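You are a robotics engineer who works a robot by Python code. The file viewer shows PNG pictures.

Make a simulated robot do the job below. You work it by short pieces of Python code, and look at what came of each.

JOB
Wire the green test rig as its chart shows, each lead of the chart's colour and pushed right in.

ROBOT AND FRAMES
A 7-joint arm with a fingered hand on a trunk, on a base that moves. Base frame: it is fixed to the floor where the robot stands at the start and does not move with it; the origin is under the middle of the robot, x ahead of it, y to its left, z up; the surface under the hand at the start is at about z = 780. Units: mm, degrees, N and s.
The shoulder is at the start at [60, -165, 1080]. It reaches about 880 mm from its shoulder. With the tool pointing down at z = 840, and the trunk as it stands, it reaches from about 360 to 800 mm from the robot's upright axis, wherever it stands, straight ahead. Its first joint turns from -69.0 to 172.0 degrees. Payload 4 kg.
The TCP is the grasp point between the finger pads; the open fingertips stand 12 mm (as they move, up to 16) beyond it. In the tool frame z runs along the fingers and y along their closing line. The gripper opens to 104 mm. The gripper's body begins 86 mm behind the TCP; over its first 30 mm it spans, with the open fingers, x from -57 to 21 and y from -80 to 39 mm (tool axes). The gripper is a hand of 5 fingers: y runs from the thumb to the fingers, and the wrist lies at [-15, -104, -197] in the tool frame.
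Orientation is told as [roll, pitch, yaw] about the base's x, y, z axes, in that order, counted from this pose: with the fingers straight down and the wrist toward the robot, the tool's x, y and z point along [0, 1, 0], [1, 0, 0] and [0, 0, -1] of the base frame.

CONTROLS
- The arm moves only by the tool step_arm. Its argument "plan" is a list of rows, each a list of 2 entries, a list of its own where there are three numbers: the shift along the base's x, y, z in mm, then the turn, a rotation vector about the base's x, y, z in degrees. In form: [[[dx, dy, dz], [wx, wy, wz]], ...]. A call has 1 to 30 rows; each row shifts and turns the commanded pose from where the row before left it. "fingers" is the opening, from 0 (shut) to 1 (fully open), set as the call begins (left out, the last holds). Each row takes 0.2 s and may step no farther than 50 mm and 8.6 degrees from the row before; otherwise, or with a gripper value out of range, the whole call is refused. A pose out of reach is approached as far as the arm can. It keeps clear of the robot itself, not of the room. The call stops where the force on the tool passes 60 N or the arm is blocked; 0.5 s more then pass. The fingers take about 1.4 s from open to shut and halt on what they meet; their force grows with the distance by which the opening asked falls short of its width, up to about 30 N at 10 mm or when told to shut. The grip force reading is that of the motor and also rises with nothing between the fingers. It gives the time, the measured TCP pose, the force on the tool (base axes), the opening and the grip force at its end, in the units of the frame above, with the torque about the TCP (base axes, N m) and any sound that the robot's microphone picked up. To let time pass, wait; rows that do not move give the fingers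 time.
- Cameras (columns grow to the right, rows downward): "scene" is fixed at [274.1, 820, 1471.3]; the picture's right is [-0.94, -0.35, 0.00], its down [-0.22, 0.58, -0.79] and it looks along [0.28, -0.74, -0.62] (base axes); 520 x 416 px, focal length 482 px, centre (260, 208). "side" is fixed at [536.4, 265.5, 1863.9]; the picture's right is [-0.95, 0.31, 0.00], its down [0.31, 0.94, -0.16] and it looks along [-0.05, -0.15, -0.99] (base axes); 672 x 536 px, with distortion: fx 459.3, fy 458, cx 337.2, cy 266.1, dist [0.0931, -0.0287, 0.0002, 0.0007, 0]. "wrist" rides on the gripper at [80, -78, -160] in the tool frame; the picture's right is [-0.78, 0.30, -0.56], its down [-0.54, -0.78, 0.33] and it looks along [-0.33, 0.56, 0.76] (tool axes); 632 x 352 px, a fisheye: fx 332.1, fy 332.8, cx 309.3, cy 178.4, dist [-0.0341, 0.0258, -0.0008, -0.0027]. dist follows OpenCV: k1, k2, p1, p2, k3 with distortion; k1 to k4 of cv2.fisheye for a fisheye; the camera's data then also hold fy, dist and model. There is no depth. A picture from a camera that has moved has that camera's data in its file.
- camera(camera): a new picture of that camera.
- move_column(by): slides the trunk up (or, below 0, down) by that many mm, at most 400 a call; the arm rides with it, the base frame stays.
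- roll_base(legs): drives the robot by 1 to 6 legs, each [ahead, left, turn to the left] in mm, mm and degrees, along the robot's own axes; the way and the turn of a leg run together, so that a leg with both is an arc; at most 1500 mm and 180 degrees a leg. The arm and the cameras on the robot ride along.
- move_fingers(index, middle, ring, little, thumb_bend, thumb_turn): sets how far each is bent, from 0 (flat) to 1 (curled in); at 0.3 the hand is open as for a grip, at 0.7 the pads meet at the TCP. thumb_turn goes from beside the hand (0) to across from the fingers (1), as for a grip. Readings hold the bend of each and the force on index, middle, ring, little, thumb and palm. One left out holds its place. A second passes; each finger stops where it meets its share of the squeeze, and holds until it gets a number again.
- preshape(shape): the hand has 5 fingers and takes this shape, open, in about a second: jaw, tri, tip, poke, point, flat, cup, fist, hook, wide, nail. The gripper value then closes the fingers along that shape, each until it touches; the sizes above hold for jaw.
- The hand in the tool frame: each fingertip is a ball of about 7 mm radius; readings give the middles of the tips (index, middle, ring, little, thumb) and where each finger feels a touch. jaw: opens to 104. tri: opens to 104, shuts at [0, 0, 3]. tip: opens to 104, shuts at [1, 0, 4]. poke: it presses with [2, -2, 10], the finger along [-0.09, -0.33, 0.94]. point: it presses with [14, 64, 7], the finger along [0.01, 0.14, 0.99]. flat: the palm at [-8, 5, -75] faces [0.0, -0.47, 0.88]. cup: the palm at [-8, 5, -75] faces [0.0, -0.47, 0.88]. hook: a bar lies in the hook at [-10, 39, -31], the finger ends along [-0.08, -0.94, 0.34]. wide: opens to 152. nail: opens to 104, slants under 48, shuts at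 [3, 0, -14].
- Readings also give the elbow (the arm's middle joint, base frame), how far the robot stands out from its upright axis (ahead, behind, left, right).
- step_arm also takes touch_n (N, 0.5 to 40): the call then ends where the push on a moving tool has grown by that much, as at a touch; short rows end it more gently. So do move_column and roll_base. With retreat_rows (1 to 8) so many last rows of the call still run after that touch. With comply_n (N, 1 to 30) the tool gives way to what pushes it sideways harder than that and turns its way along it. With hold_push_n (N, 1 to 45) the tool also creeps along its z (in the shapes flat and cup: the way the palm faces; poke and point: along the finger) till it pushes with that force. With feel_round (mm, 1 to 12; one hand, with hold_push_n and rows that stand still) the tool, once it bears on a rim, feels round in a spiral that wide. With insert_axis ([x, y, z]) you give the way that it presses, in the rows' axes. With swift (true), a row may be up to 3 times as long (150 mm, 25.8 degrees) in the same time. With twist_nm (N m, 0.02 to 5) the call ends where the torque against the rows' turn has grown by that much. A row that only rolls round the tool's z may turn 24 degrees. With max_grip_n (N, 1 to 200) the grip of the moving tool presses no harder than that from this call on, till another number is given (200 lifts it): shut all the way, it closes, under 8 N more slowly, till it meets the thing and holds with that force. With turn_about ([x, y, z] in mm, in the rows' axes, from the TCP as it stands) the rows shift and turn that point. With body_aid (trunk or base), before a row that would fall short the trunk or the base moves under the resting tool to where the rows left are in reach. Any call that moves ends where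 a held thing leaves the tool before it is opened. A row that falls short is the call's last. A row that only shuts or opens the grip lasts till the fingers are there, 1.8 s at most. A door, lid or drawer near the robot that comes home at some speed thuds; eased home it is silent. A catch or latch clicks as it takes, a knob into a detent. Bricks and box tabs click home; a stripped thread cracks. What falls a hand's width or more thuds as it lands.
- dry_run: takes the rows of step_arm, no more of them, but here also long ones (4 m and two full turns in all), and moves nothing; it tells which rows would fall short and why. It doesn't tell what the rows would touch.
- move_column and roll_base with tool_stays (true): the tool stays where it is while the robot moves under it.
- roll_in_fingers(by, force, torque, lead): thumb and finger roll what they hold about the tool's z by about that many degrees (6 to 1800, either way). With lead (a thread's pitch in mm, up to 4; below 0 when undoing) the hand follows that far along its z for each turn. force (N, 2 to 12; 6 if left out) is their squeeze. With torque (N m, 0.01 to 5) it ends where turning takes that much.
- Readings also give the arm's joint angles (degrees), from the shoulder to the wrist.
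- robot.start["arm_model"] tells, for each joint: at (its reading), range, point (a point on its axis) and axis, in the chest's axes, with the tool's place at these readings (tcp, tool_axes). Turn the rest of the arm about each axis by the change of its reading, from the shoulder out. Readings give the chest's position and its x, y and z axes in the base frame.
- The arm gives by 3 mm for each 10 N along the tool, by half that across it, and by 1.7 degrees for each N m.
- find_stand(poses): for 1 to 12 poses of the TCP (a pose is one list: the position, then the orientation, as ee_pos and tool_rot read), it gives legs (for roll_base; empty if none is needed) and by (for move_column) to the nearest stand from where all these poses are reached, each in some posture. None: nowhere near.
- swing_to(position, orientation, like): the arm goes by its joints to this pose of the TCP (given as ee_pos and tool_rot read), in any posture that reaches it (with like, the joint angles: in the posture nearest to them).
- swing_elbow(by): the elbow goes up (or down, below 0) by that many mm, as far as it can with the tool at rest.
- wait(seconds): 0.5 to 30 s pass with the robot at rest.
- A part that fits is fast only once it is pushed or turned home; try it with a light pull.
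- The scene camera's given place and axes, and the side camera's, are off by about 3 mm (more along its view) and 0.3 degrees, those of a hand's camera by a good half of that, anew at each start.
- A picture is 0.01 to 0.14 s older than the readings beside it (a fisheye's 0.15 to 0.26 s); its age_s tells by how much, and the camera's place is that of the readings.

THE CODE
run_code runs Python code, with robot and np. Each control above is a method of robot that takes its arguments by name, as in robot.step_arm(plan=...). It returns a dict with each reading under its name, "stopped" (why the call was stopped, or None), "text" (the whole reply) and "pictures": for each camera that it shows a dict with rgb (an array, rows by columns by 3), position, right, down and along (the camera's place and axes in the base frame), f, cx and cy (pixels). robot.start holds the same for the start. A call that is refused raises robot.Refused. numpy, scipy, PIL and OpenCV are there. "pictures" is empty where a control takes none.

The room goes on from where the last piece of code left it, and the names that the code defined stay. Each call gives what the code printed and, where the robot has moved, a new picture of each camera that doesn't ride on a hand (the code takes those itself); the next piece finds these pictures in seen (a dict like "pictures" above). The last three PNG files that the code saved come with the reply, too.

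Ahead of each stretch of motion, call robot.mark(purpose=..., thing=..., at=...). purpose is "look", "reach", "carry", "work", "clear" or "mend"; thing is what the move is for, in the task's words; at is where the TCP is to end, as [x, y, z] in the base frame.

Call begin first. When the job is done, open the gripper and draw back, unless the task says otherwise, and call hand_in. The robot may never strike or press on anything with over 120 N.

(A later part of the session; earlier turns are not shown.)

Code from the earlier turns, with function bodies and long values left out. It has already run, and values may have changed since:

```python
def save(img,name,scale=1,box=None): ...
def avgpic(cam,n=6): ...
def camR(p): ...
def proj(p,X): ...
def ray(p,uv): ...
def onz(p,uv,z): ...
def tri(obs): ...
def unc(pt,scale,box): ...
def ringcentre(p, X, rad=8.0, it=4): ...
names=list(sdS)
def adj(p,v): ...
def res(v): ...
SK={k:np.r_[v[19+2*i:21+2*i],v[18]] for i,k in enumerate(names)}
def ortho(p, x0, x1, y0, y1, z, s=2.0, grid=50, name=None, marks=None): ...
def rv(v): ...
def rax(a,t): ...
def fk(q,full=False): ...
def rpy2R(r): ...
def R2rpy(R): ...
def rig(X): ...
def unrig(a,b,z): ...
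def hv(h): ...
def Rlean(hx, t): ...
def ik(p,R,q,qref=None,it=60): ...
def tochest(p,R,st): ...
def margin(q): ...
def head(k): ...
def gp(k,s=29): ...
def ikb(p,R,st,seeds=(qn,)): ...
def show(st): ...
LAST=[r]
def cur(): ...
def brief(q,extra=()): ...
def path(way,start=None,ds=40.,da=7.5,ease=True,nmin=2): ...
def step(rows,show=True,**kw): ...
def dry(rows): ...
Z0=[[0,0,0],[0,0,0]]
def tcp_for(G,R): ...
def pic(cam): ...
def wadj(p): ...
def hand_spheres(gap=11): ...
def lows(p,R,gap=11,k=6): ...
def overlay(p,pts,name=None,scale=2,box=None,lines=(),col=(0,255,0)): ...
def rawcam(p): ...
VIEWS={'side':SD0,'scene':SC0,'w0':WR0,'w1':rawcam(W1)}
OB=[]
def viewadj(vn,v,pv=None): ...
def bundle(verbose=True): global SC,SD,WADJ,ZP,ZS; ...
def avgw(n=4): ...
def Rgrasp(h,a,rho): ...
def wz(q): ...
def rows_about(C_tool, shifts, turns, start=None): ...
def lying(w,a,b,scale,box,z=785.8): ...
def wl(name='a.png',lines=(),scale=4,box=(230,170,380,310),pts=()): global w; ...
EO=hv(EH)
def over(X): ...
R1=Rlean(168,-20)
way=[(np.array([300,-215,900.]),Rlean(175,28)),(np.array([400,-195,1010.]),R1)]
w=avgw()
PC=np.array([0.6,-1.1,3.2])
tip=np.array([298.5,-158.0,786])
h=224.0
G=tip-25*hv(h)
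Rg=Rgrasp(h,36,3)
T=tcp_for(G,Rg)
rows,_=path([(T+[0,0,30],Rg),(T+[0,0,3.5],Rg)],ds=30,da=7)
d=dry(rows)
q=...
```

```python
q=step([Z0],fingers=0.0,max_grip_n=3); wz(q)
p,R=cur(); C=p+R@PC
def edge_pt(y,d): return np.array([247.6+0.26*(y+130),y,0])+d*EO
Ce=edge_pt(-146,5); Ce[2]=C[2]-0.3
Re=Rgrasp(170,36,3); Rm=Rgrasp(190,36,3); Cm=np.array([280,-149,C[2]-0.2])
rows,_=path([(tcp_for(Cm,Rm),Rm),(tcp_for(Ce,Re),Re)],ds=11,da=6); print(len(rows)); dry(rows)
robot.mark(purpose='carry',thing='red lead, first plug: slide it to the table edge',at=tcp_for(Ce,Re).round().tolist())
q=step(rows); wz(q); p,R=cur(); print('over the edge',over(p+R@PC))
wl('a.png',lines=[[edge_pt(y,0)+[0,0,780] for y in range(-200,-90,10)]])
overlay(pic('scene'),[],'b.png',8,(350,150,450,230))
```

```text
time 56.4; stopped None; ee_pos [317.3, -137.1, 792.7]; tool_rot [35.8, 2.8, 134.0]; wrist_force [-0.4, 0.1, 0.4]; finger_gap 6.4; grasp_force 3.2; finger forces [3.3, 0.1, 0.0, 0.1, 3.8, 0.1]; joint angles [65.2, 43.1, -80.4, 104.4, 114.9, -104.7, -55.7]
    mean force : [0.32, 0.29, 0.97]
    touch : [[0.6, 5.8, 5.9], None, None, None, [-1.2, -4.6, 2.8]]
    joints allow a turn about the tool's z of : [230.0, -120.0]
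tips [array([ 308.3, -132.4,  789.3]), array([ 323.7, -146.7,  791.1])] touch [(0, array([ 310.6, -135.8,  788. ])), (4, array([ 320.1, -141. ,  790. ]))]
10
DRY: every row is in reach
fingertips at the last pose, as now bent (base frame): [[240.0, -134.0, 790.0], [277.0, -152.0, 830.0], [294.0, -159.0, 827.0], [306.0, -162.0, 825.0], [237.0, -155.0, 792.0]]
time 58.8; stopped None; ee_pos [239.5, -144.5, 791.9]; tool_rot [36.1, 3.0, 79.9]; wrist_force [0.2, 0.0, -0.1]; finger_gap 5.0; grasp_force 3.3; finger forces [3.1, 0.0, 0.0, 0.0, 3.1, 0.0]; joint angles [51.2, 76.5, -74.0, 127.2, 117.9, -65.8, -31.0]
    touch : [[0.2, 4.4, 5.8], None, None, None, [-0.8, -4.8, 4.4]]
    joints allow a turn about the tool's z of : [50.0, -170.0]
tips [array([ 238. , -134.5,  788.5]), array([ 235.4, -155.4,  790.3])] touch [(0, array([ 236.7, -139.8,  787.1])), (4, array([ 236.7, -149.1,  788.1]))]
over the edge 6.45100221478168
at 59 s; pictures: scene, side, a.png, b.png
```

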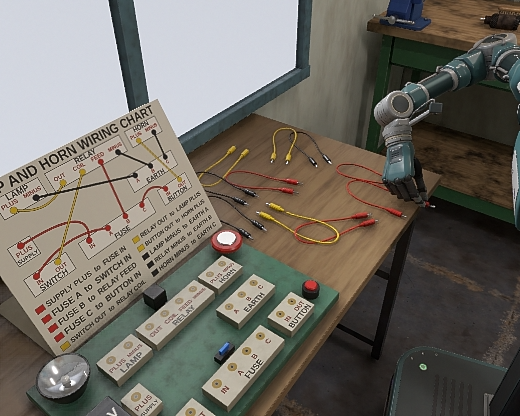

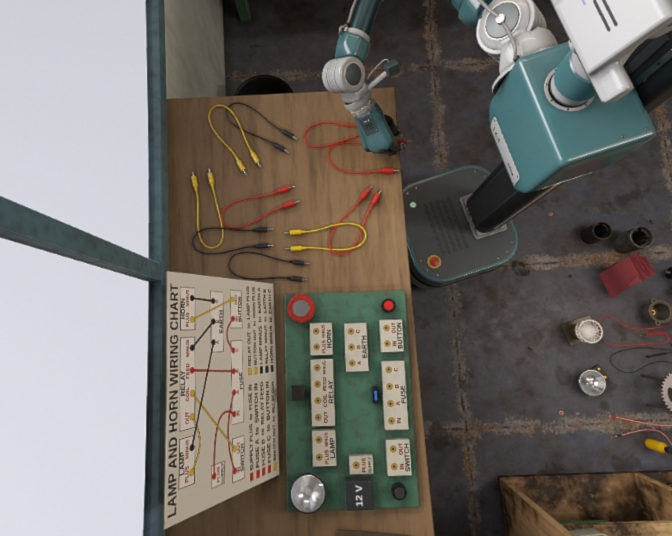

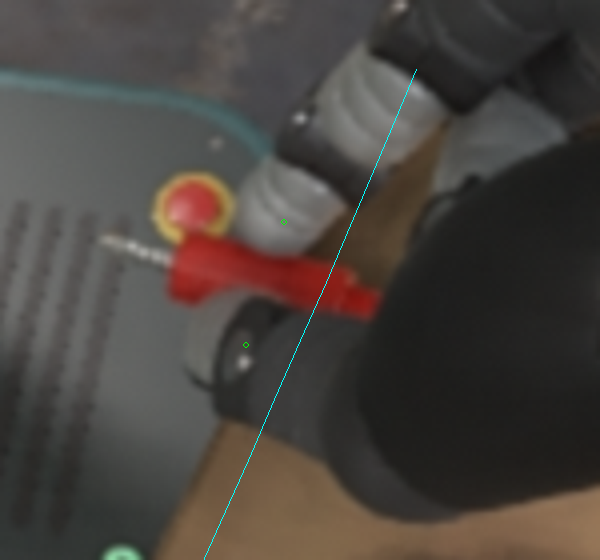

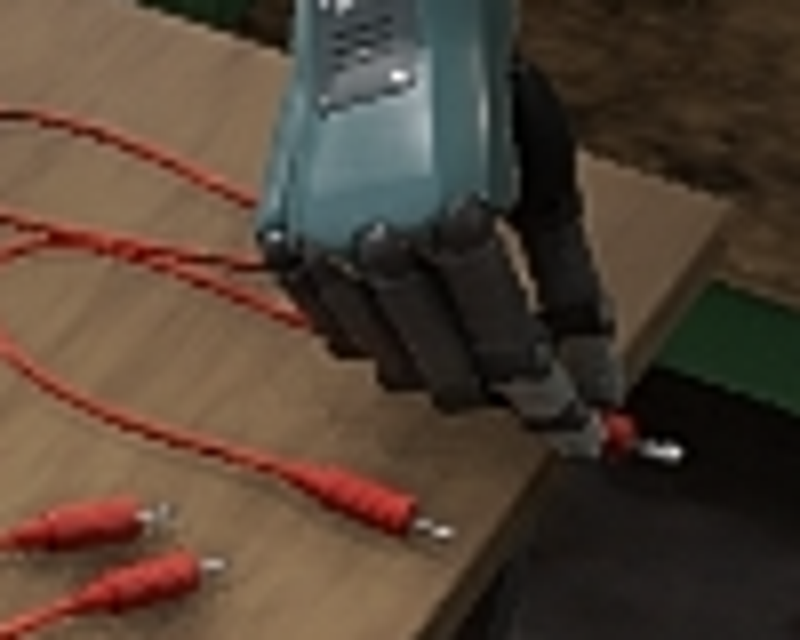

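```python
I=ortho(w,170,300,-240,-40,780,5,grid=10,name='a.png',marks=[edge_pt(y,0) for y in range(-230,-40,10)])
overlay(w,[],'b.png',2)
print(w['position'])
```

```text
[ 257.63 -217.41  971.63]
at 59 s; pictures: a.png, b.png
```

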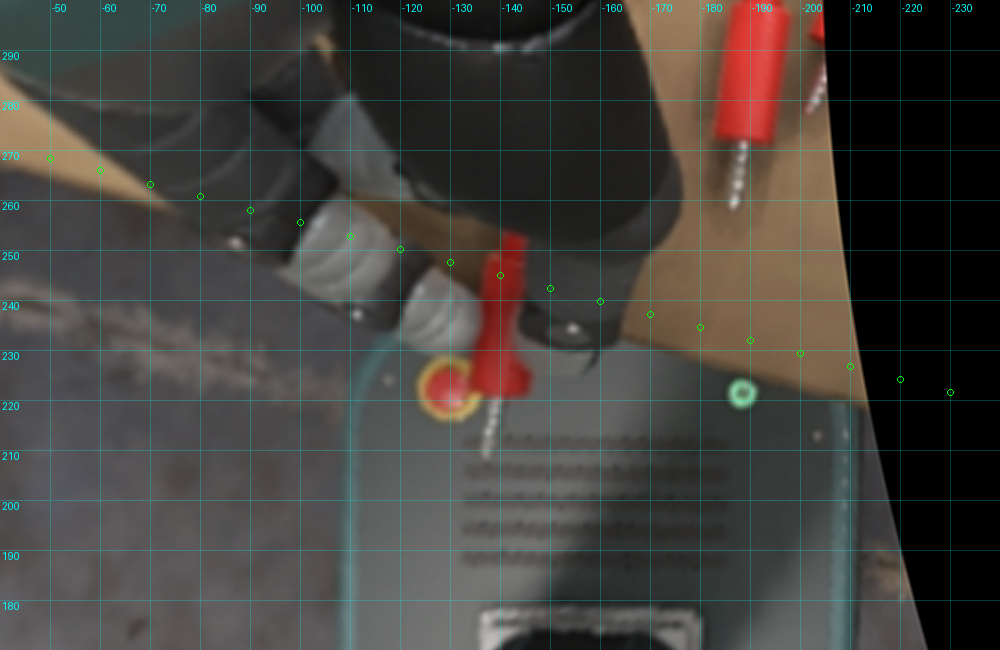

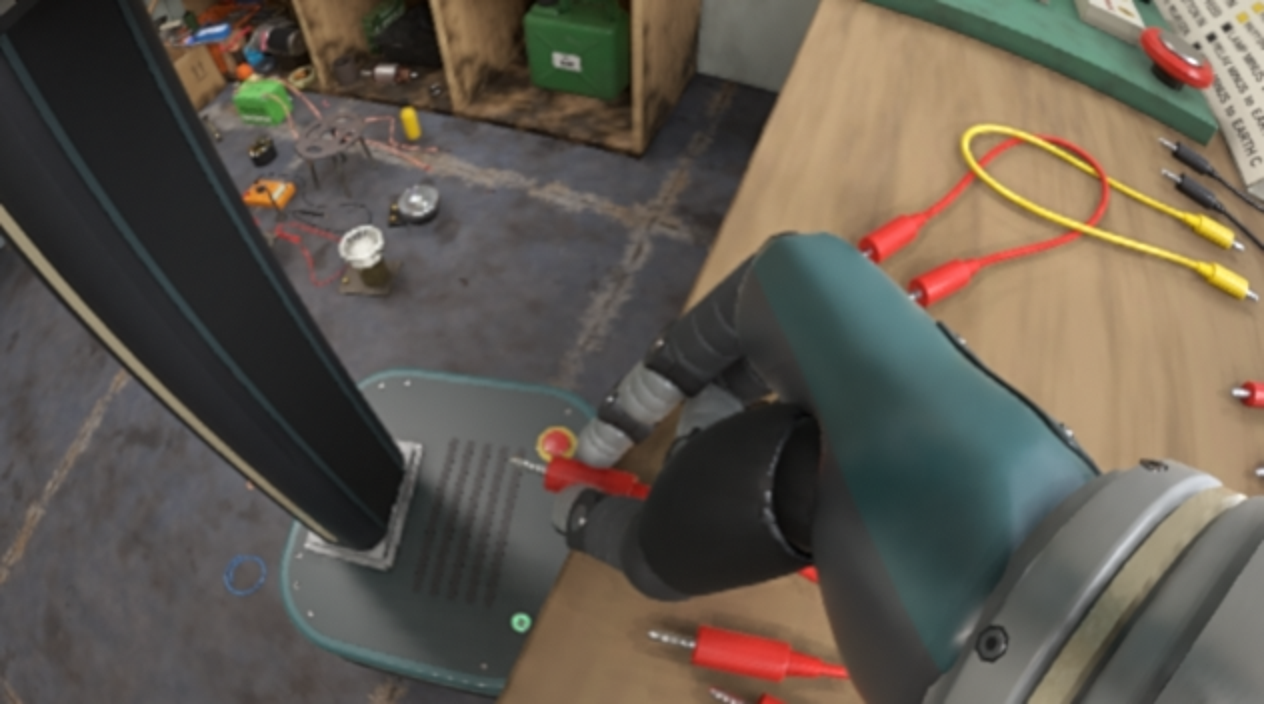

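```python
print(w['age_s'])
q=robot.wait(seconds=0.5); LAST[0]=q; brief(q); w=avgw(); print(w['age_s'])
I=ortho(w,190,300,-220,-40,780,4,grid=10,name='a.png',marks=[edge_pt(y,0) for y in range(-230,-40,10)])
```

```text
0.233
time 59.3; stopped None; ee_pos [239.7, -144.6, 791.9]; tool_rot [36.1, 3.0, 80.1]; wrist_force [0.3, 0.2, 1.2]; finger_gap 5.0; grasp_force 3.3; finger forces [3.3, 0.0, 0.1, 0.0, 3.1, 0.0]; joint angles [51.2, 76.4, -74.0, 127.2, 117.9, -65.9, -31.1]
    mean force : [0.38, -0.17, 0.29]
    touch : [[-0.6, 4.8, 5.4], None, None, None, [-0.7, -4.9, 5.2]]
0.241
at 59 s; pictures: scene, side, a.png
```

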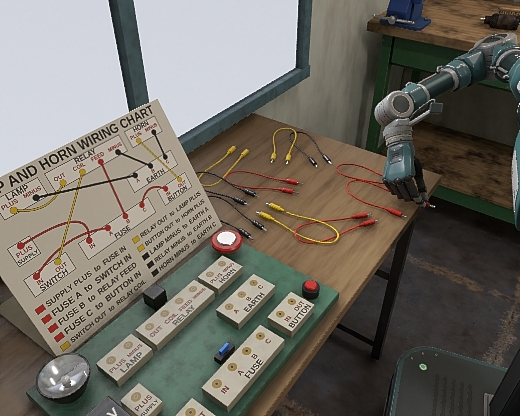

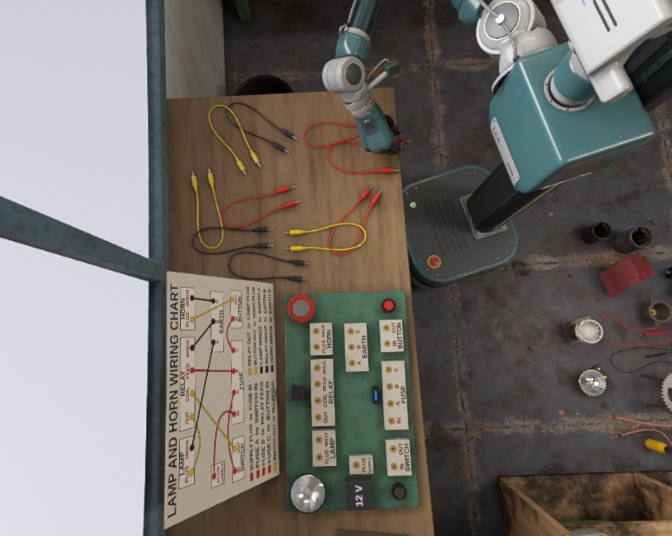

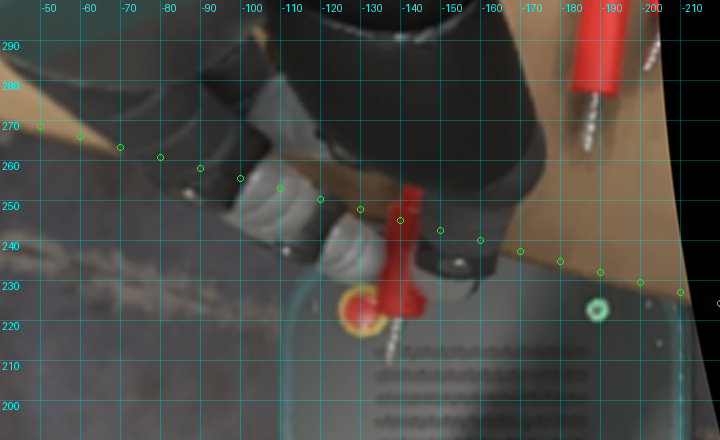

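```python
p,R=cur(); C=p+R@PC
Re=Rgrasp(170,40,2); C2=C+[0,0,-4.0]
rows,_=path([(tcp_for(C2,Re),Re)],ds=1.6,ease=False)
robot.mark(purpose='reach',thing='red lead, first plug: deeper grip at the edge',at=tcp_for(C2,Re).round().tolist())
q=step([Z0]+rows+[Z0]*2,fingers=0.15,touch_n=4); wz(q); print(q['fingertips'])
p,R=cur(); C=p+R@PC
wl('a.png',lines=[[C+28*hv(170),C-22*hv(170)]])
overlay(pic('scene'),[C],'b.png',10,(385,165,455,225))
```

```text
time 61.5; stopped None; ee_pos [240.7, -144.4, 789.2]; tool_rot [39.7, 2.0, 79.7]; wrist_force [0.1, -0.2, 0.0]; finger_gap 13.2; grasp_force 0.1; finger forces [0.1, 0.0, 0.0, 0.1, 0.1, 0.0]; joint angles [50.1, 75.4, -74.3, 124.2, 121.2, -67.1, -32.9]
    mean force : [0.39, 0.17, 0.11]
    joints allow a turn about the tool's z of : [60.0, -160.0]
tips [array([ 239.9, -129.8,  784.5]), array([ 236.7, -159.1,  788.3])] touch []
[[-0.1, 14.4, 5.4], [-8.1, -2.8, -47.4], [-24.6, -6.3, -56.0], [-36.2, -8.2, -62.2], [0.1, -15.1, 2.0]]
at 62 s; pictures: scene, side, a.png, b.png
```

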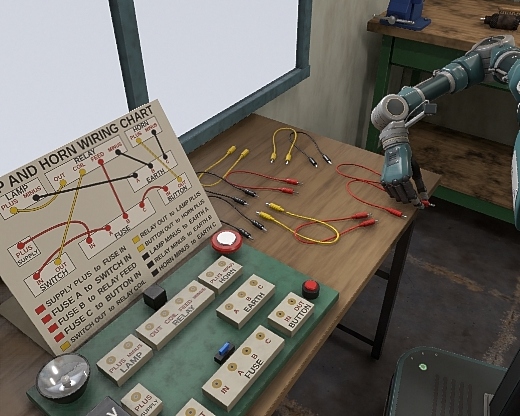

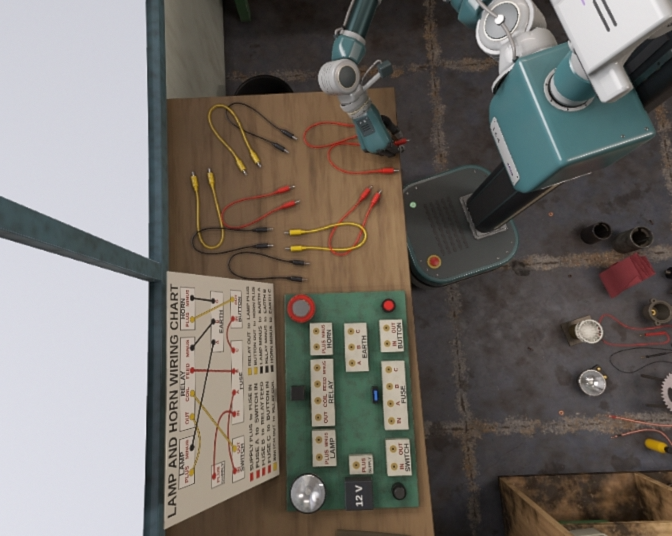

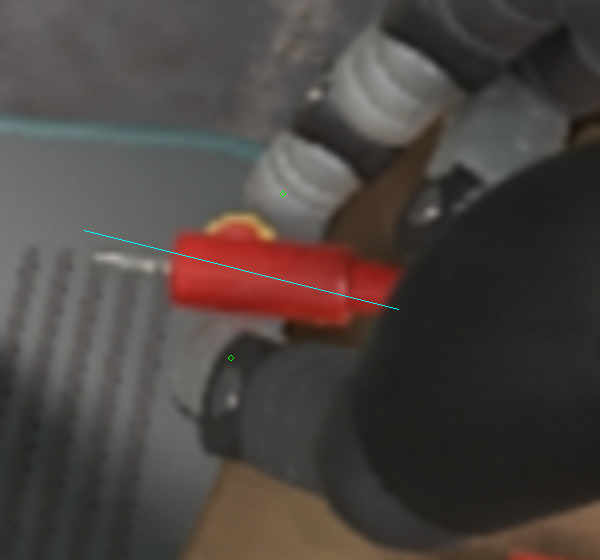

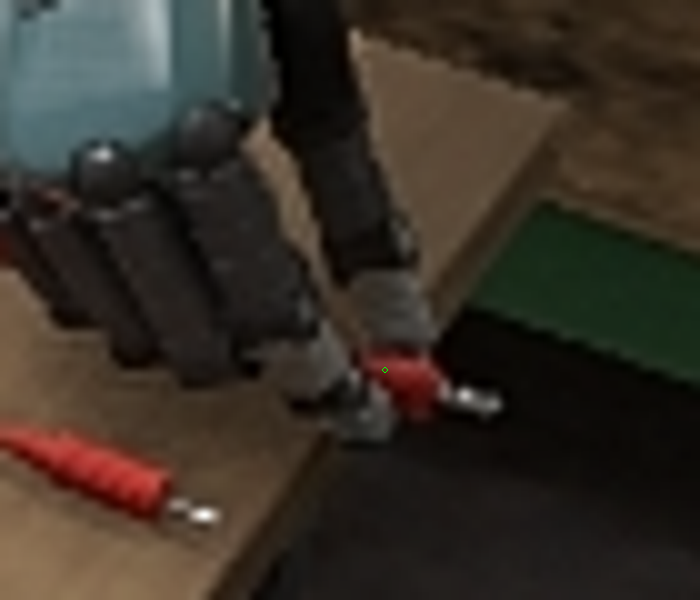

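```python
sc=pic('scene'); sd=pic('side'); bw=(230,170)
for nm,a,b in (('tip',(93,258),(503,402)),('front',(173,268),(441,392))):
    print(nm,tri([(w,unc(a,4,bw)),(sc,unc(b,10,(385,165)))]))
print('rear at 786',onz(w,unc((349,286),4,bw),786),'front at 786',onz(w,unc((173,268),4,bw),786),'C',C)
print('R3b tip in scene',onz(sc,unc((219,516),10,(385,165)),786),'side',)
overlay(sd,[C],'b.png',12,(375,125,425,185))
```

```text
tip (array([ 211.74, -144.1 ,  785.57]), [0.5632288666046045, 0.5632288666045749])
front (array([ 224.91, -144.18,  784.92]), [0.03713181629246479, 0.03713181629249873])
rear at 786 [[ 252.04 -145.18  786.  ]] front at 786 [[ 225.23 -144.66  786.  ]] C [ 238.03 -145.1   787.16]
R3b tip in scene [[267.1  -78.44 786.  ]] side
at 62 s; pictures: b.png
```

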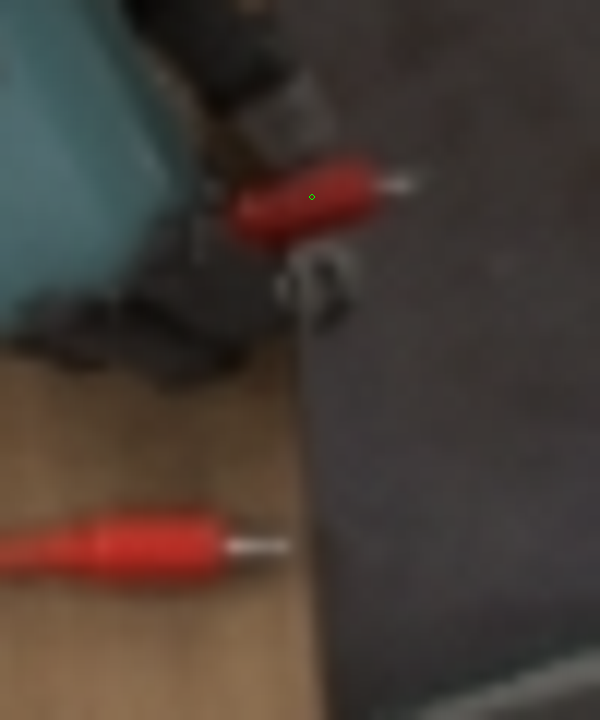

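```python
Re=Rgrasp(176,41,0); C2=C+[-0.3,0.3,-1.4]
rows,_=path([(tcp_for(C2,Re),Re)],da=4,ease=False)
q=step(rows+[Z0],touch_n=4); wz(q)
q=step([Z0]*2,fingers=0.0,max_grip_n=7); wz(q); print(q['fingertips'])
p,R=cur(); C=p+R@PC
wl('a.png',lines=[[C+26*hv(176),C-22*hv(176)]])
```

```text
time 62.6; stopped None; ee_pos [239.3, -144.2, 788.3]; tool_rot [41.2, 0.0, 86.1]; wrist_force [-1.9, 0.1, 1.4]; finger_gap 15.4; grasp_force 0.0; finger forces [0.0, 0.0, 0.0, 0.1, 2.0, 0.0]; joint angles [50.3, 71.8, -74.2, 121.2, 122.8, -72.2, -36.9]
    touch : [None, None, None, None, [-4.2, -18.9, 8.3]]
    joints allow a turn about the tool's z of : [210.0, -160.0]
tips [array([ 236.8, -129.6,  784.2]), array([ 234.9, -159.6,  787.7])] touch [(4, array([ 235.7, -162.9,  779.3]))]
time 63.9; stopped None; ee_pos [239.8, -144.0, 788.3]; tool_rot [41.1, 0.0, 86.0]; wrist_force [-0.1, -0.6, 0.8]; finger_gap 9.7; grasp_force 3.2; finger forces [2.5, 0.0, 0.0, 0.0, 3.9, 0.0]; joint angles [50.4, 71.8, -74.2, 121.2, 122.8, -72.2, -36.9]
    mean force : [-1.21, -0.04, 1.47]
    touch : [[1.3, 5.9, 3.9], None, None, None, [0.2, -9.7, 4.4]]
    joints allow a turn about the tool's z of : [210.0, -160.0]
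tips [array([ 236.8, -133.5,  785.7]), array([ 235.2, -156.9,  787.8])] touch [(0, array([ 236.7, -137.9,  786.2])), (4, array([ 236.1, -153.5,  785.1]))]
[[1.1, 10.3, 4.4], [-7.7, -3.2, -52.8], [-24.7, -7.2, -60.3], [-36.6, -6.2, -67.4], [2.5, -13.2, 2.8]]
at 64 s; pictures: scene, side, a.png
```

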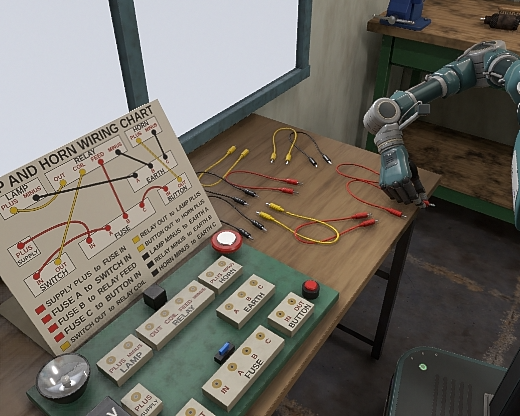

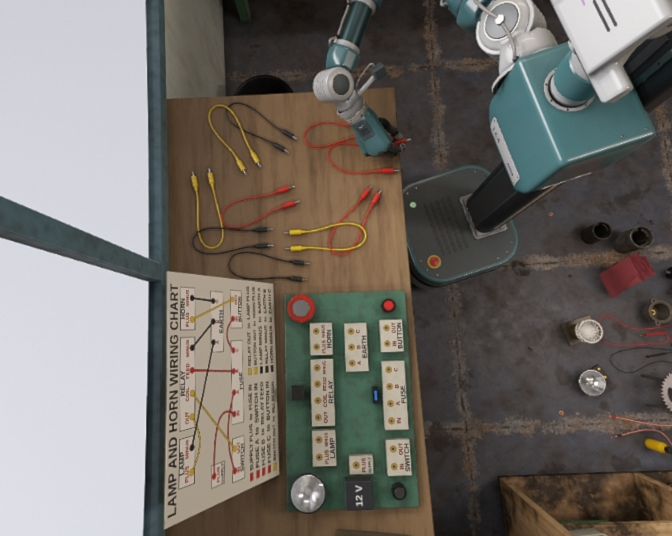

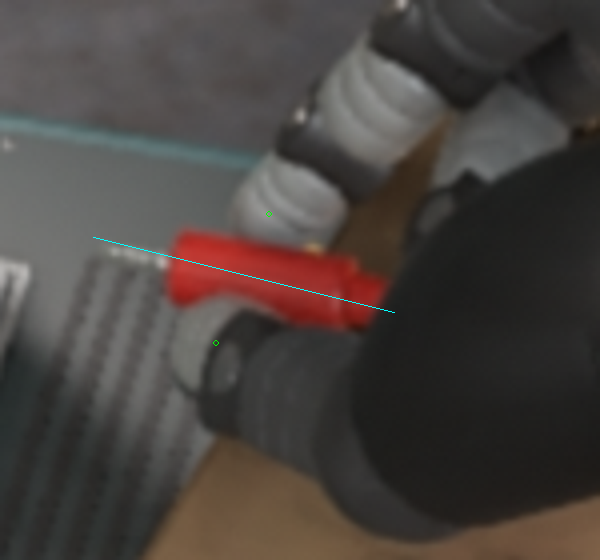

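```python
p,R=cur()
robot.mark(purpose='carry',thing='red lead, first plug: lift',at=(p+[6,0,40]).round().tolist())
q=step([[[dx,0,dz],[0,0,0]] for dx,dz in ((0,1.5),(0,3),(0,6),(1,10),(2,11),(2,6),(1,2.5))]+[Z0]*3); wz(q); print(q['fingertips'])
p,R=cur(); C=p+R@PC
wl('a.png',lines=[[C+26*hv(176),C-22*hv(176)]])
```

```text
time 66.2; stopped None; ee_pos [247.1, -142.8, 828.0]; tool_rot [41.1, -0.1, 86.0]; wrist_force [-0.3, 0.2, 0.6]; finger_gap 8.9; grasp_force 3.1; finger forces [2.3, 0.0, 0.0, 0.0, 2.2, 0.0]; joint angles [56.1, 72.9, -73.5, 123.2, 126.7, -74.8, -33.3]
    mean force : [0.17, 0.23, -0.41]
    touch : [[-0.6, 5.5, 3.8], None, None, None, [0.9, -6.5, 3.8]]
    joints allow a turn about the tool's z of : [70.0, -160.0]
tips [array([ 244.1, -132.3,  825.4]), array([ 243.8, -154.6,  827.2])] touch [(0, array([ 245.4, -137.2,  824.8])), (4, array([ 243.5, -149.1,  825.7]))]
[[1.1, 10.3, 4.4], [-7.9, -3.3, -53.6], [-24.6, -6.3, -61.6], [-36.9, -6.2, -67.7], [1.4, -12.0, 2.2]]
at 66 s; pictures: scene, side, a.png
```

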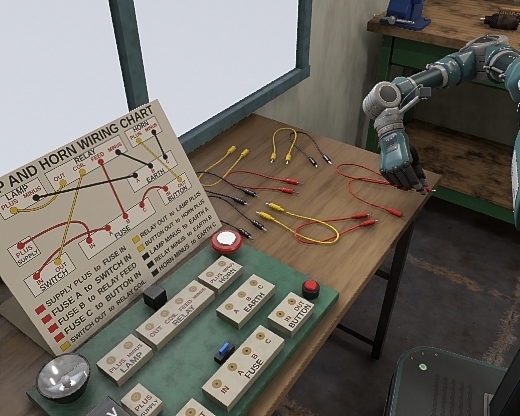

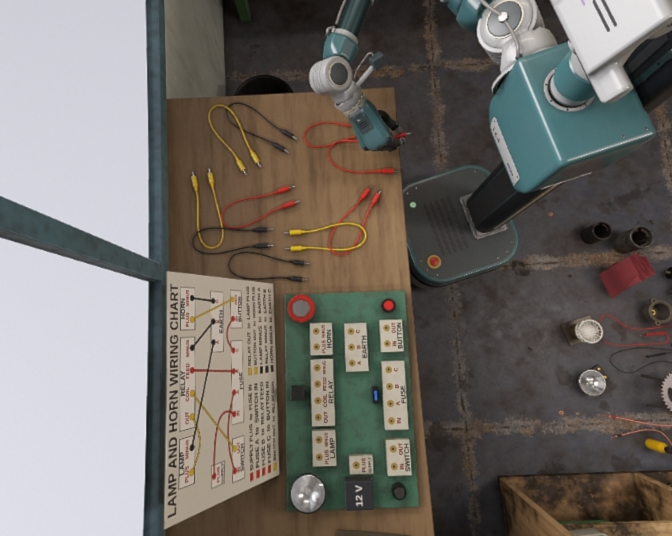

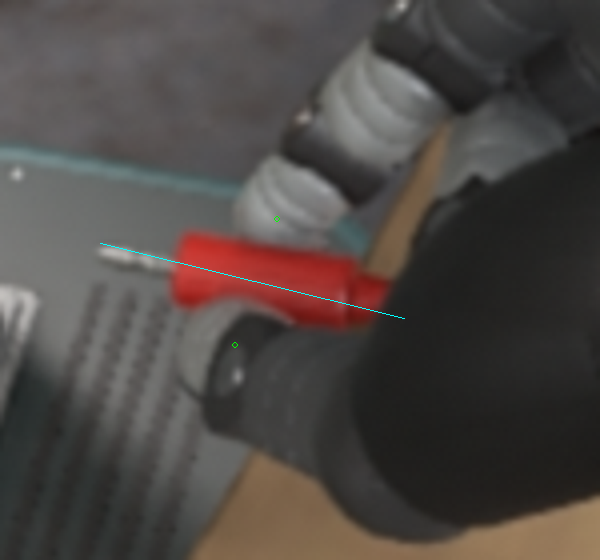

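```python
q=step([Z0]*3,fingers=0.0,max_grip_n=8); wz(q); print(q['fingertips'])
wl('a.png',lines=[[C+26*hv(176),C-22*hv(176)]])
```

```text
time 67.1; stopped None; ee_pos [247.0, -142.8, 827.9]; tool_rot [41.1, -0.1, 86.0]; wrist_force [-0.3, -0.9, 0.2]; finger_gap 8.9; grasp_force 3.8; finger forces [3.2, 0.0, 0.0, 0.0, 3.3, 0.1]; joint angles [56.1, 72.9, -73.5, 123.2, 126.7, -74.8, -33.3]
    mean force : [-0.16, 0.21, 0.06]
    touch : [[0.8, 3.8, 3.9], None, None, None, [1.1, -7.2, 4.1]]
    joints allow a turn about the tool's z of : [70.0, -160.0]
tips [array([ 244. , -132.3,  825.3]), array([ 242.4, -155.6,  826.4])] touch [(0, array([ 244.1, -138.8,  825.5])), (4, array([ 243. , -149.7,  825.5]))]
[[1.1, 10.3, 4.4], [-7.9, -3.3, -53.6], [-25.7, -5.9, -61.2], [-36.9, -6.2, -67.7], [1.8, -13.1, 3.5]]
at 67 s; pictures: scene, side, a.png
```

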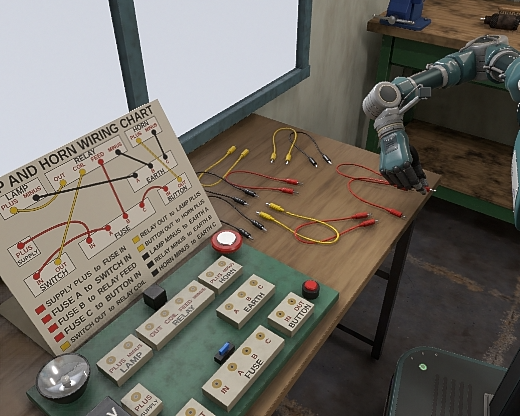

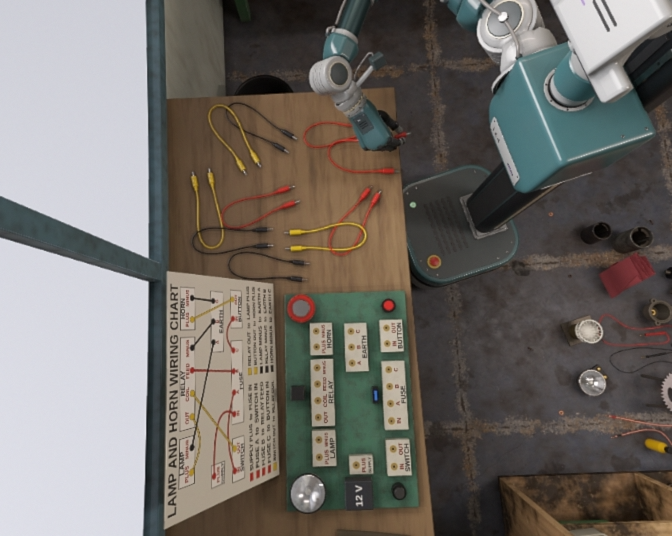

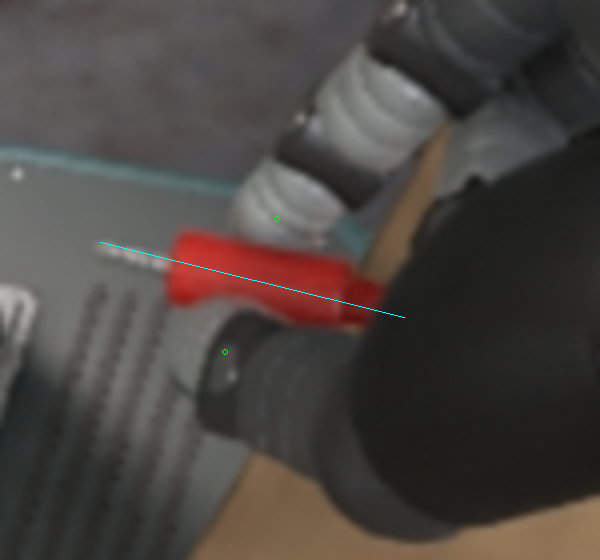

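```python
way=[(np.array([290,-140,850.]),Rlean(172,28)),(np.array([350,-130,885.]),Rlean(168,0))]
rows,_=path(way,ds=16,da=5); print(len(rows))
robot.mark(purpose='carry',thing='red lead, first plug',at=[350,-130,885])
q=step(rows+[Z0]*2,fingers=0.0,max_grip_n=9); wz(q); print(q['fingertips'])
def dA(a): return np.array([np.cos(np.radians(a)),0,np.sin(np.radians(a))])
p,R=cur(); C=p+R@PC
wl('a.png',lines=[[C+R@dA(41)*26,C-R@dA(41)*22]])
overlay(pic('scene'),[],'b.png',5,(280,60,470,240))
```

```text
10
time 69.5; stopped None; ee_pos [349.7, -130.5, 884.8]; tool_rot [0.1, 0.3, 77.8]; wrist_force [-0.4, 0.6, -0.1]; finger_gap 9.7; grasp_force 3.9; finger forces [3.6, 0.0, 0.0, 0.1, 3.4, 0.1]; joint angles [66.2, 75.7, -63.3, 135.0, 101.8, -62.3, -22.5]
    mean force : [-0.2, 0.03, -0.14]
    touch : [[1.5, 4.5, 4.0], None, None, None, [1.6, -6.4, 4.0]]
    joints allow a turn about the tool's z of : [20.0, -190.0]
tips [array([ 350.8, -120.2,  880.3]), array([ 345.2, -142.9,  881.4])] touch [(0, array([ 349.2, -125.8,  880.8])), (4, array([ 346.8, -136.4,  880.8]))]
[[1.1, 10.3, 4.4], [-8.2, -3.2, -54.5], [-25.1, -4.3, -63.3], [-37.2, -6.8, -68.3], [1.8, -13.1, 3.5]]
at 70 s; pictures: scene, side, a.png, b.png
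```

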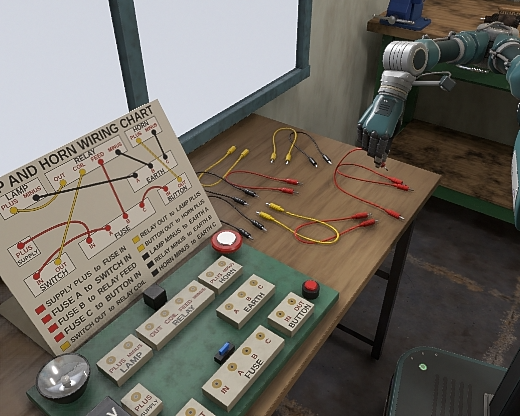

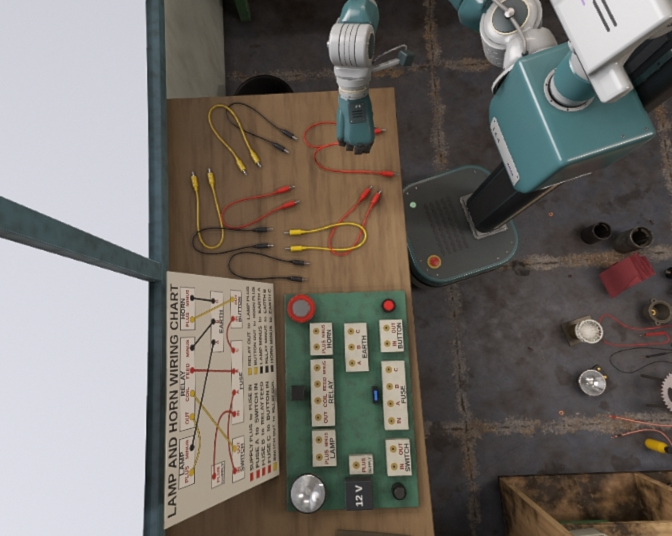

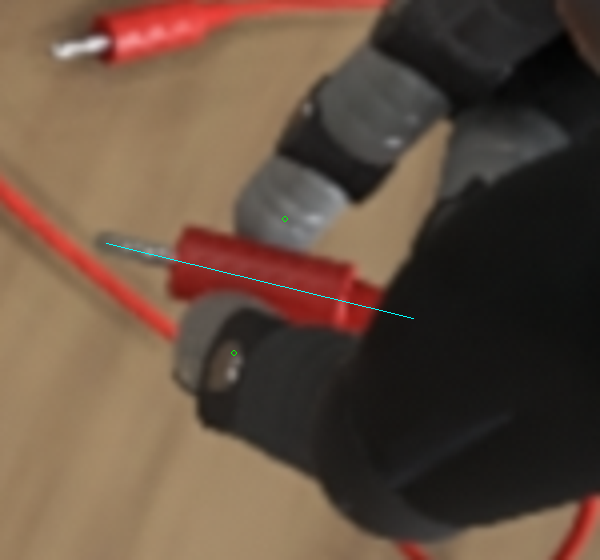

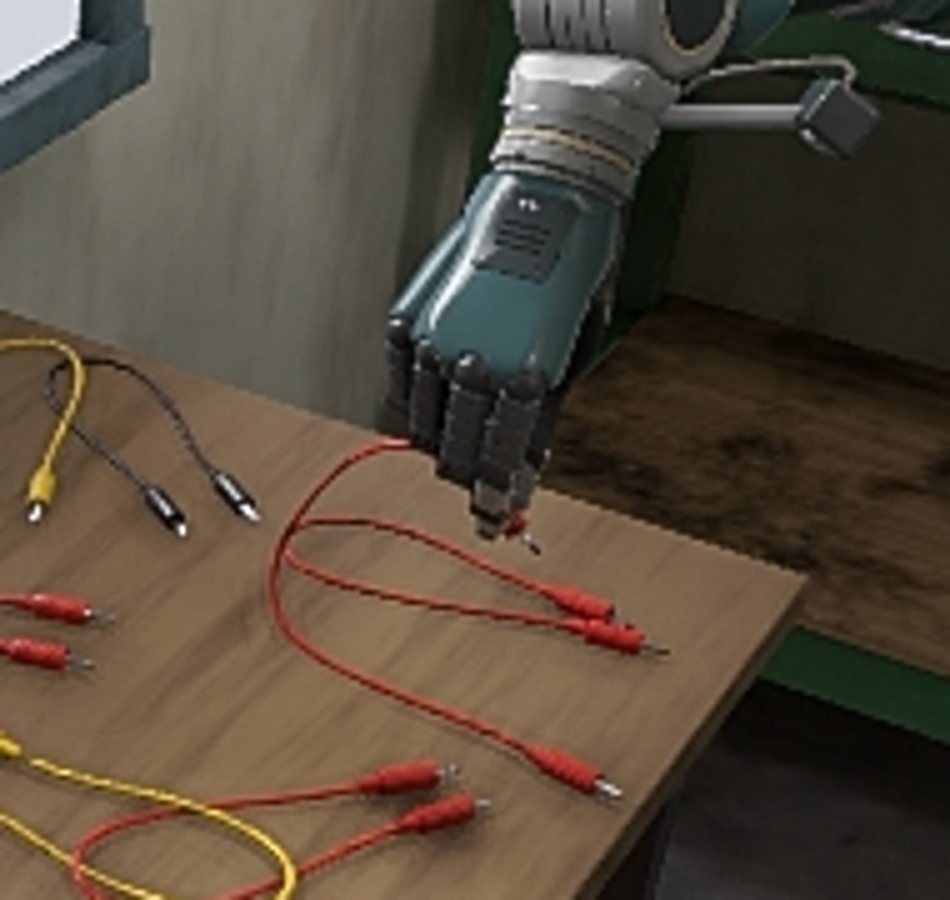

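```python
way=[(np.array([400,-125,950.]),Rlean(168,-15)),(np.array([470,-120,1020.]),Rlean(170,-32))]
rows,_=path(way,ds=20,da=5); print(len(rows)); dry(rows)
robot.mark(purpose='carry',thing='red lead, first plug, to SUPPLY PLUS',at=[470,-120,1020])
q=step(rows+[Z0]*2); wz(q); print(q['fingertips'])
p,R=cur(); C=p+R@PC
wl('a.png',lines=[[C+R@dA(41)*26,C-R@dA(41)*22]])
overlay(pic('scene'),[],'b.png',4,(220,0,470,240))
```

```text
10
DRY: every row is in reach
fingertips at the last pose, as now bent (base frame): [[473.0, -111.0, 1016.0], [448.0, -119.0, 1071.0], [457.0, -123.0, 1087.0], [464.0, -126.0, 1097.0], [468.0, -133.0, 1017.0]]
time 72.4; stopped None; ee_pos [470.6, -121.8, 1020.4]; tool_rot [-32.2, 0.2, 80.2]; wrist_force [-0.2, 0.2, -0.1]; finger_gap 9.7; grasp_force 3.6; finger forces [3.6, 0.0, 0.0, 0.0, 3.4, 0.1]; joint angles [81.6, 64.2, -56.2, 128.5, 87.3, -68.2, -25.4]
    mean force : [-0.16, 0.41, -0.05]
    touch : [[0.7, 4.5, 3.6], None, None, None, [1.5, -7.4, 3.9]]
    joints allow a turn about the tool's z of : [50.0, -180.0]
tips [array([ 473.7, -111.9, 1016.1]), array([ 468.7, -134.8, 1016.5])] touch [(0, array([ 472.7, -117.6, 1017. ])), (4, array([ 470.1, -129.2, 1016.3]))]
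[[1.1, 10.3, 4.4], [-8.2, -3.2, -54.5], [-25.1, -4.3, -63.3], [-37.2, -6.8, -68.3], [1.8, -13.1, 3.5]]
at 73 s; pictures: scene, side, a.png, b.png
```

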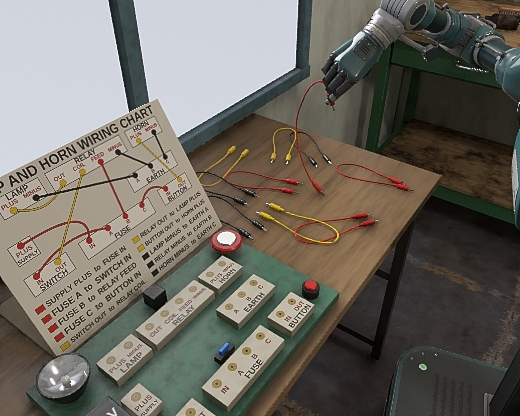

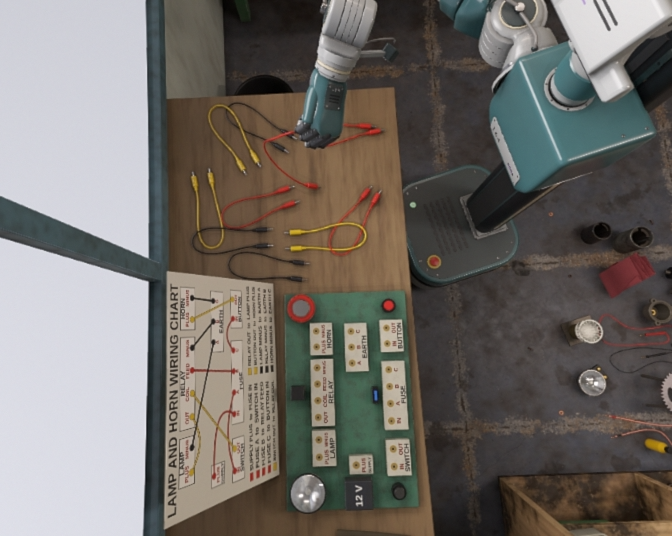

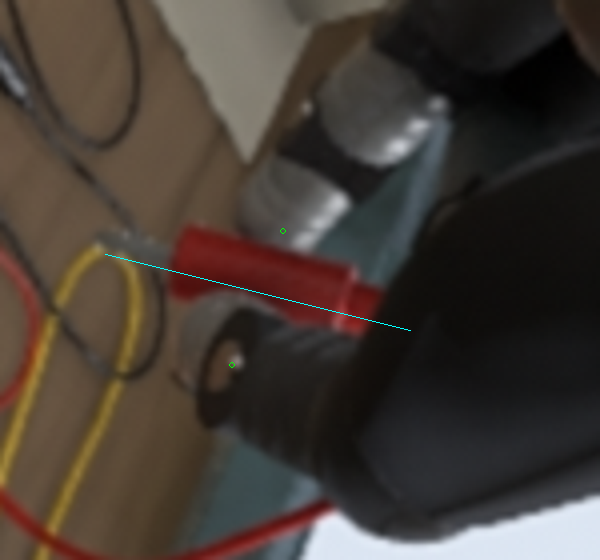

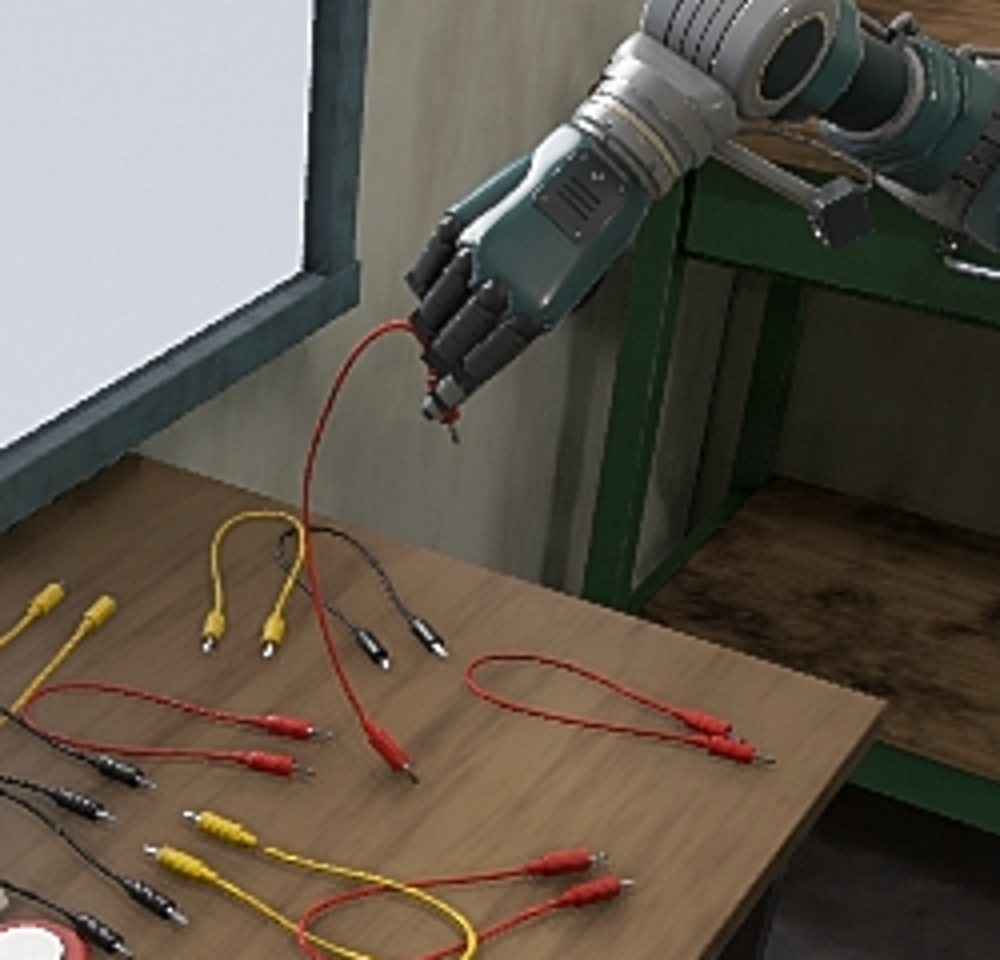

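```python
robot.mark(purpose='carry',thing='red lead, first plug, to SUPPLY PLUS',at=[556,232,1160])
q=robot.move_column(by=140); LAST[0]=q; brief(q,['chest position'])
if not q['stopped']:
    x,y,hd=q['robot x, y, heading']; th=np.radians(28-hd)
    dl=rv([0,0,-hd-np.degrees(th)/2])@np.array([84-x,119-y,0])/(np.sin(th/2)/(th/2))
    q=robot.roll_base(legs=[[float(dl[0]),float(dl[1]),float(np.degrees(th))]]); LAST[0]=q; brief(q,['robot x, y, heading','chest position','stands out'])
    q=robot.wait(seconds=0.5); LAST[0]=q; wz(q)
p,R=cur(); C=p+R@PC
w=avgw(); overlay(w,[SK[k] for k in names],'a.png',2,lines=[[C+R@dA(41)*26,C-R@dA(41)*22]])
```

```text
time 75.8; stopped None; ee_pos [472.0, -121.9, 1159.7]; tool_rot [-32.1, 0.3, 80.1]; wrist_force [0.2, -0.3, 0.4]; finger_gap 9.7; grasp_force 4.0; finger forces [3.5, 0.1, 0.1, 0.0, 3.5, 0.1]; joint angles [82.4, 64.5, -57.4, 128.6, 87.4, -67.6, -25.4]; chest position [2.8, -2.2, 1222.7]
    touch : [[1.2, 4.2, 3.8], None, None, None, [1.5, -6.9, 4.0]]
time 78.2; stopped None; ee_pos [559.3, 233.7, 1159.7]; tool_rot [-32.1, 0.1, 108.1]; wrist_force [0.6, -0.2, 0.2]; finger_gap 9.7; grasp_force 3.7; finger forces [3.5, 0.0, 0.1, 0.0, 3.4, 0.0]; joint angles [82.5, 64.4, -57.4, 128.5, 87.4, -67.7, -25.3]; robot x, y, heading [87.3, 117.4, 28.2]; chest position [91.7, 116.4, 1223.9]; stands out [500.0, 240.0, 240.0, 542.0]
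    touch : [[0.3, 4.7, 3.2], None, None, None, [1.3, -6.9, 3.5]]
tips [array([ 557.3,  243.5, 1155.7]), array([ 563.6,  221. , 1156.1])] touch [(0, array([ 559.3,  238.4, 1156.4])), (4, array([ 562.4,  226.7, 1155.5]))]
at 79 s; pictures: scene, side, a.png
```

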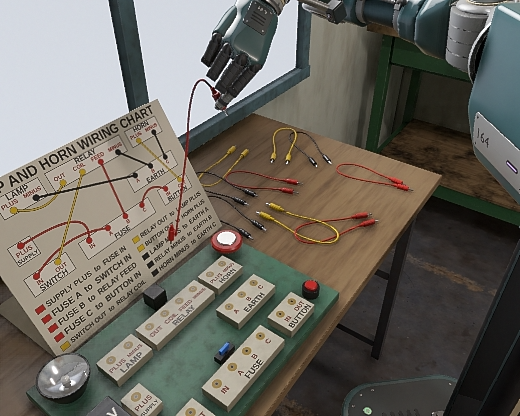

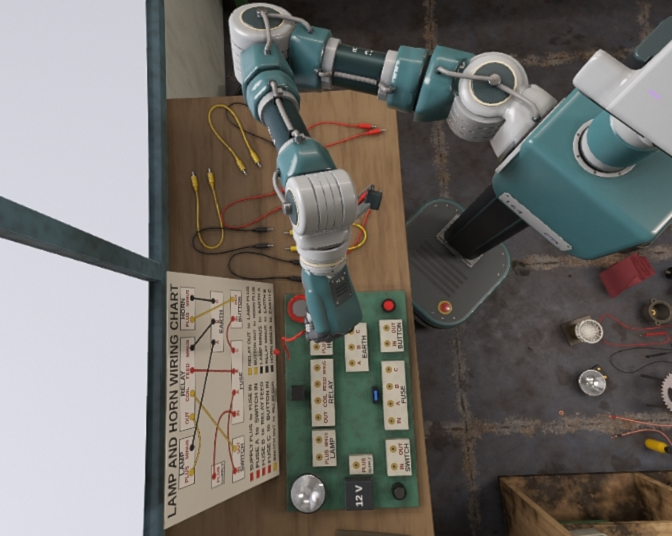

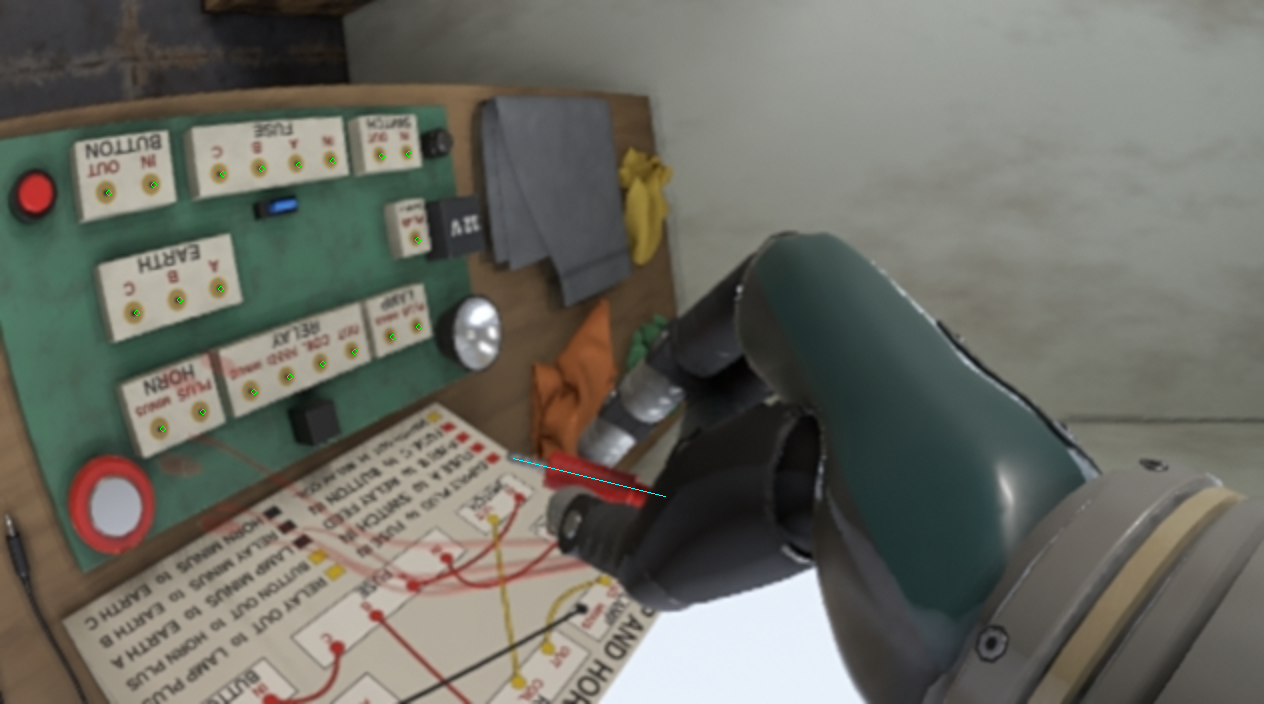

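```python
q=robot.wait(seconds=2.0); LAST[0]=q
def addview(w,ks):
    vn='w%d'%(len(VIEWS)+1); VIEWS[vn]=rawcam(w); ds=[]
    for k in ks:
        u,X=ringcentre(w,SK[k],it=5); OB.append((vn,k,u,0.3)); ds.append((X-SK[k])[:2])
    print(vn,'offsets',np.round(np.mean(ds,0),2),np.round(np.std(ds,0),2))
w=pic('wrist'); sc=pic('scene'); sd=pic('side'); print(robot.camera(camera='scene')['text'][:200])
addview(w,[k for k in names if k not in ('HORN_PLUS','RELAY_MINUS','HORN_MINUS')])
OB=[x if x[0]!='w1' else (x[0],x[1],x[2],4.0) for x in OB]
bundle(); print(SK['HORN_MINUS'],SK['SWITCH_IN'])
overlay(sc,[],'a.png',4,(110,50,290,290)); overlay(w,[],'b.png',3,(0,130,360,352))
```

```text
taken
w5 offsets [-2.7  -2.63] [0.58 0.39]
[[ 0.46  1.01 -0.59 -0.   -0.05  0.06]
 [ 2.29 -0.14 -3.93  0.19 -0.08  0.15]
 [-1.39  0.08 -0.86  0.01 -0.09  0.02]] zs 818.9349493057535 zp 785.7686460894702 rms 0.336658293888459
[[-0.13 -0.42  0.38 -0.06 -0.02  0.02]
 [-0.07  0.18  0.08  0.05  0.01  0.03]
 [ 0.09  0.21  0.09  0.09 -0.06 -0.08]]
[577.54 232.88 818.93] [506.59 553.41 818.93]
at 84 s; pictures: scene, side, a.png, b.png
```

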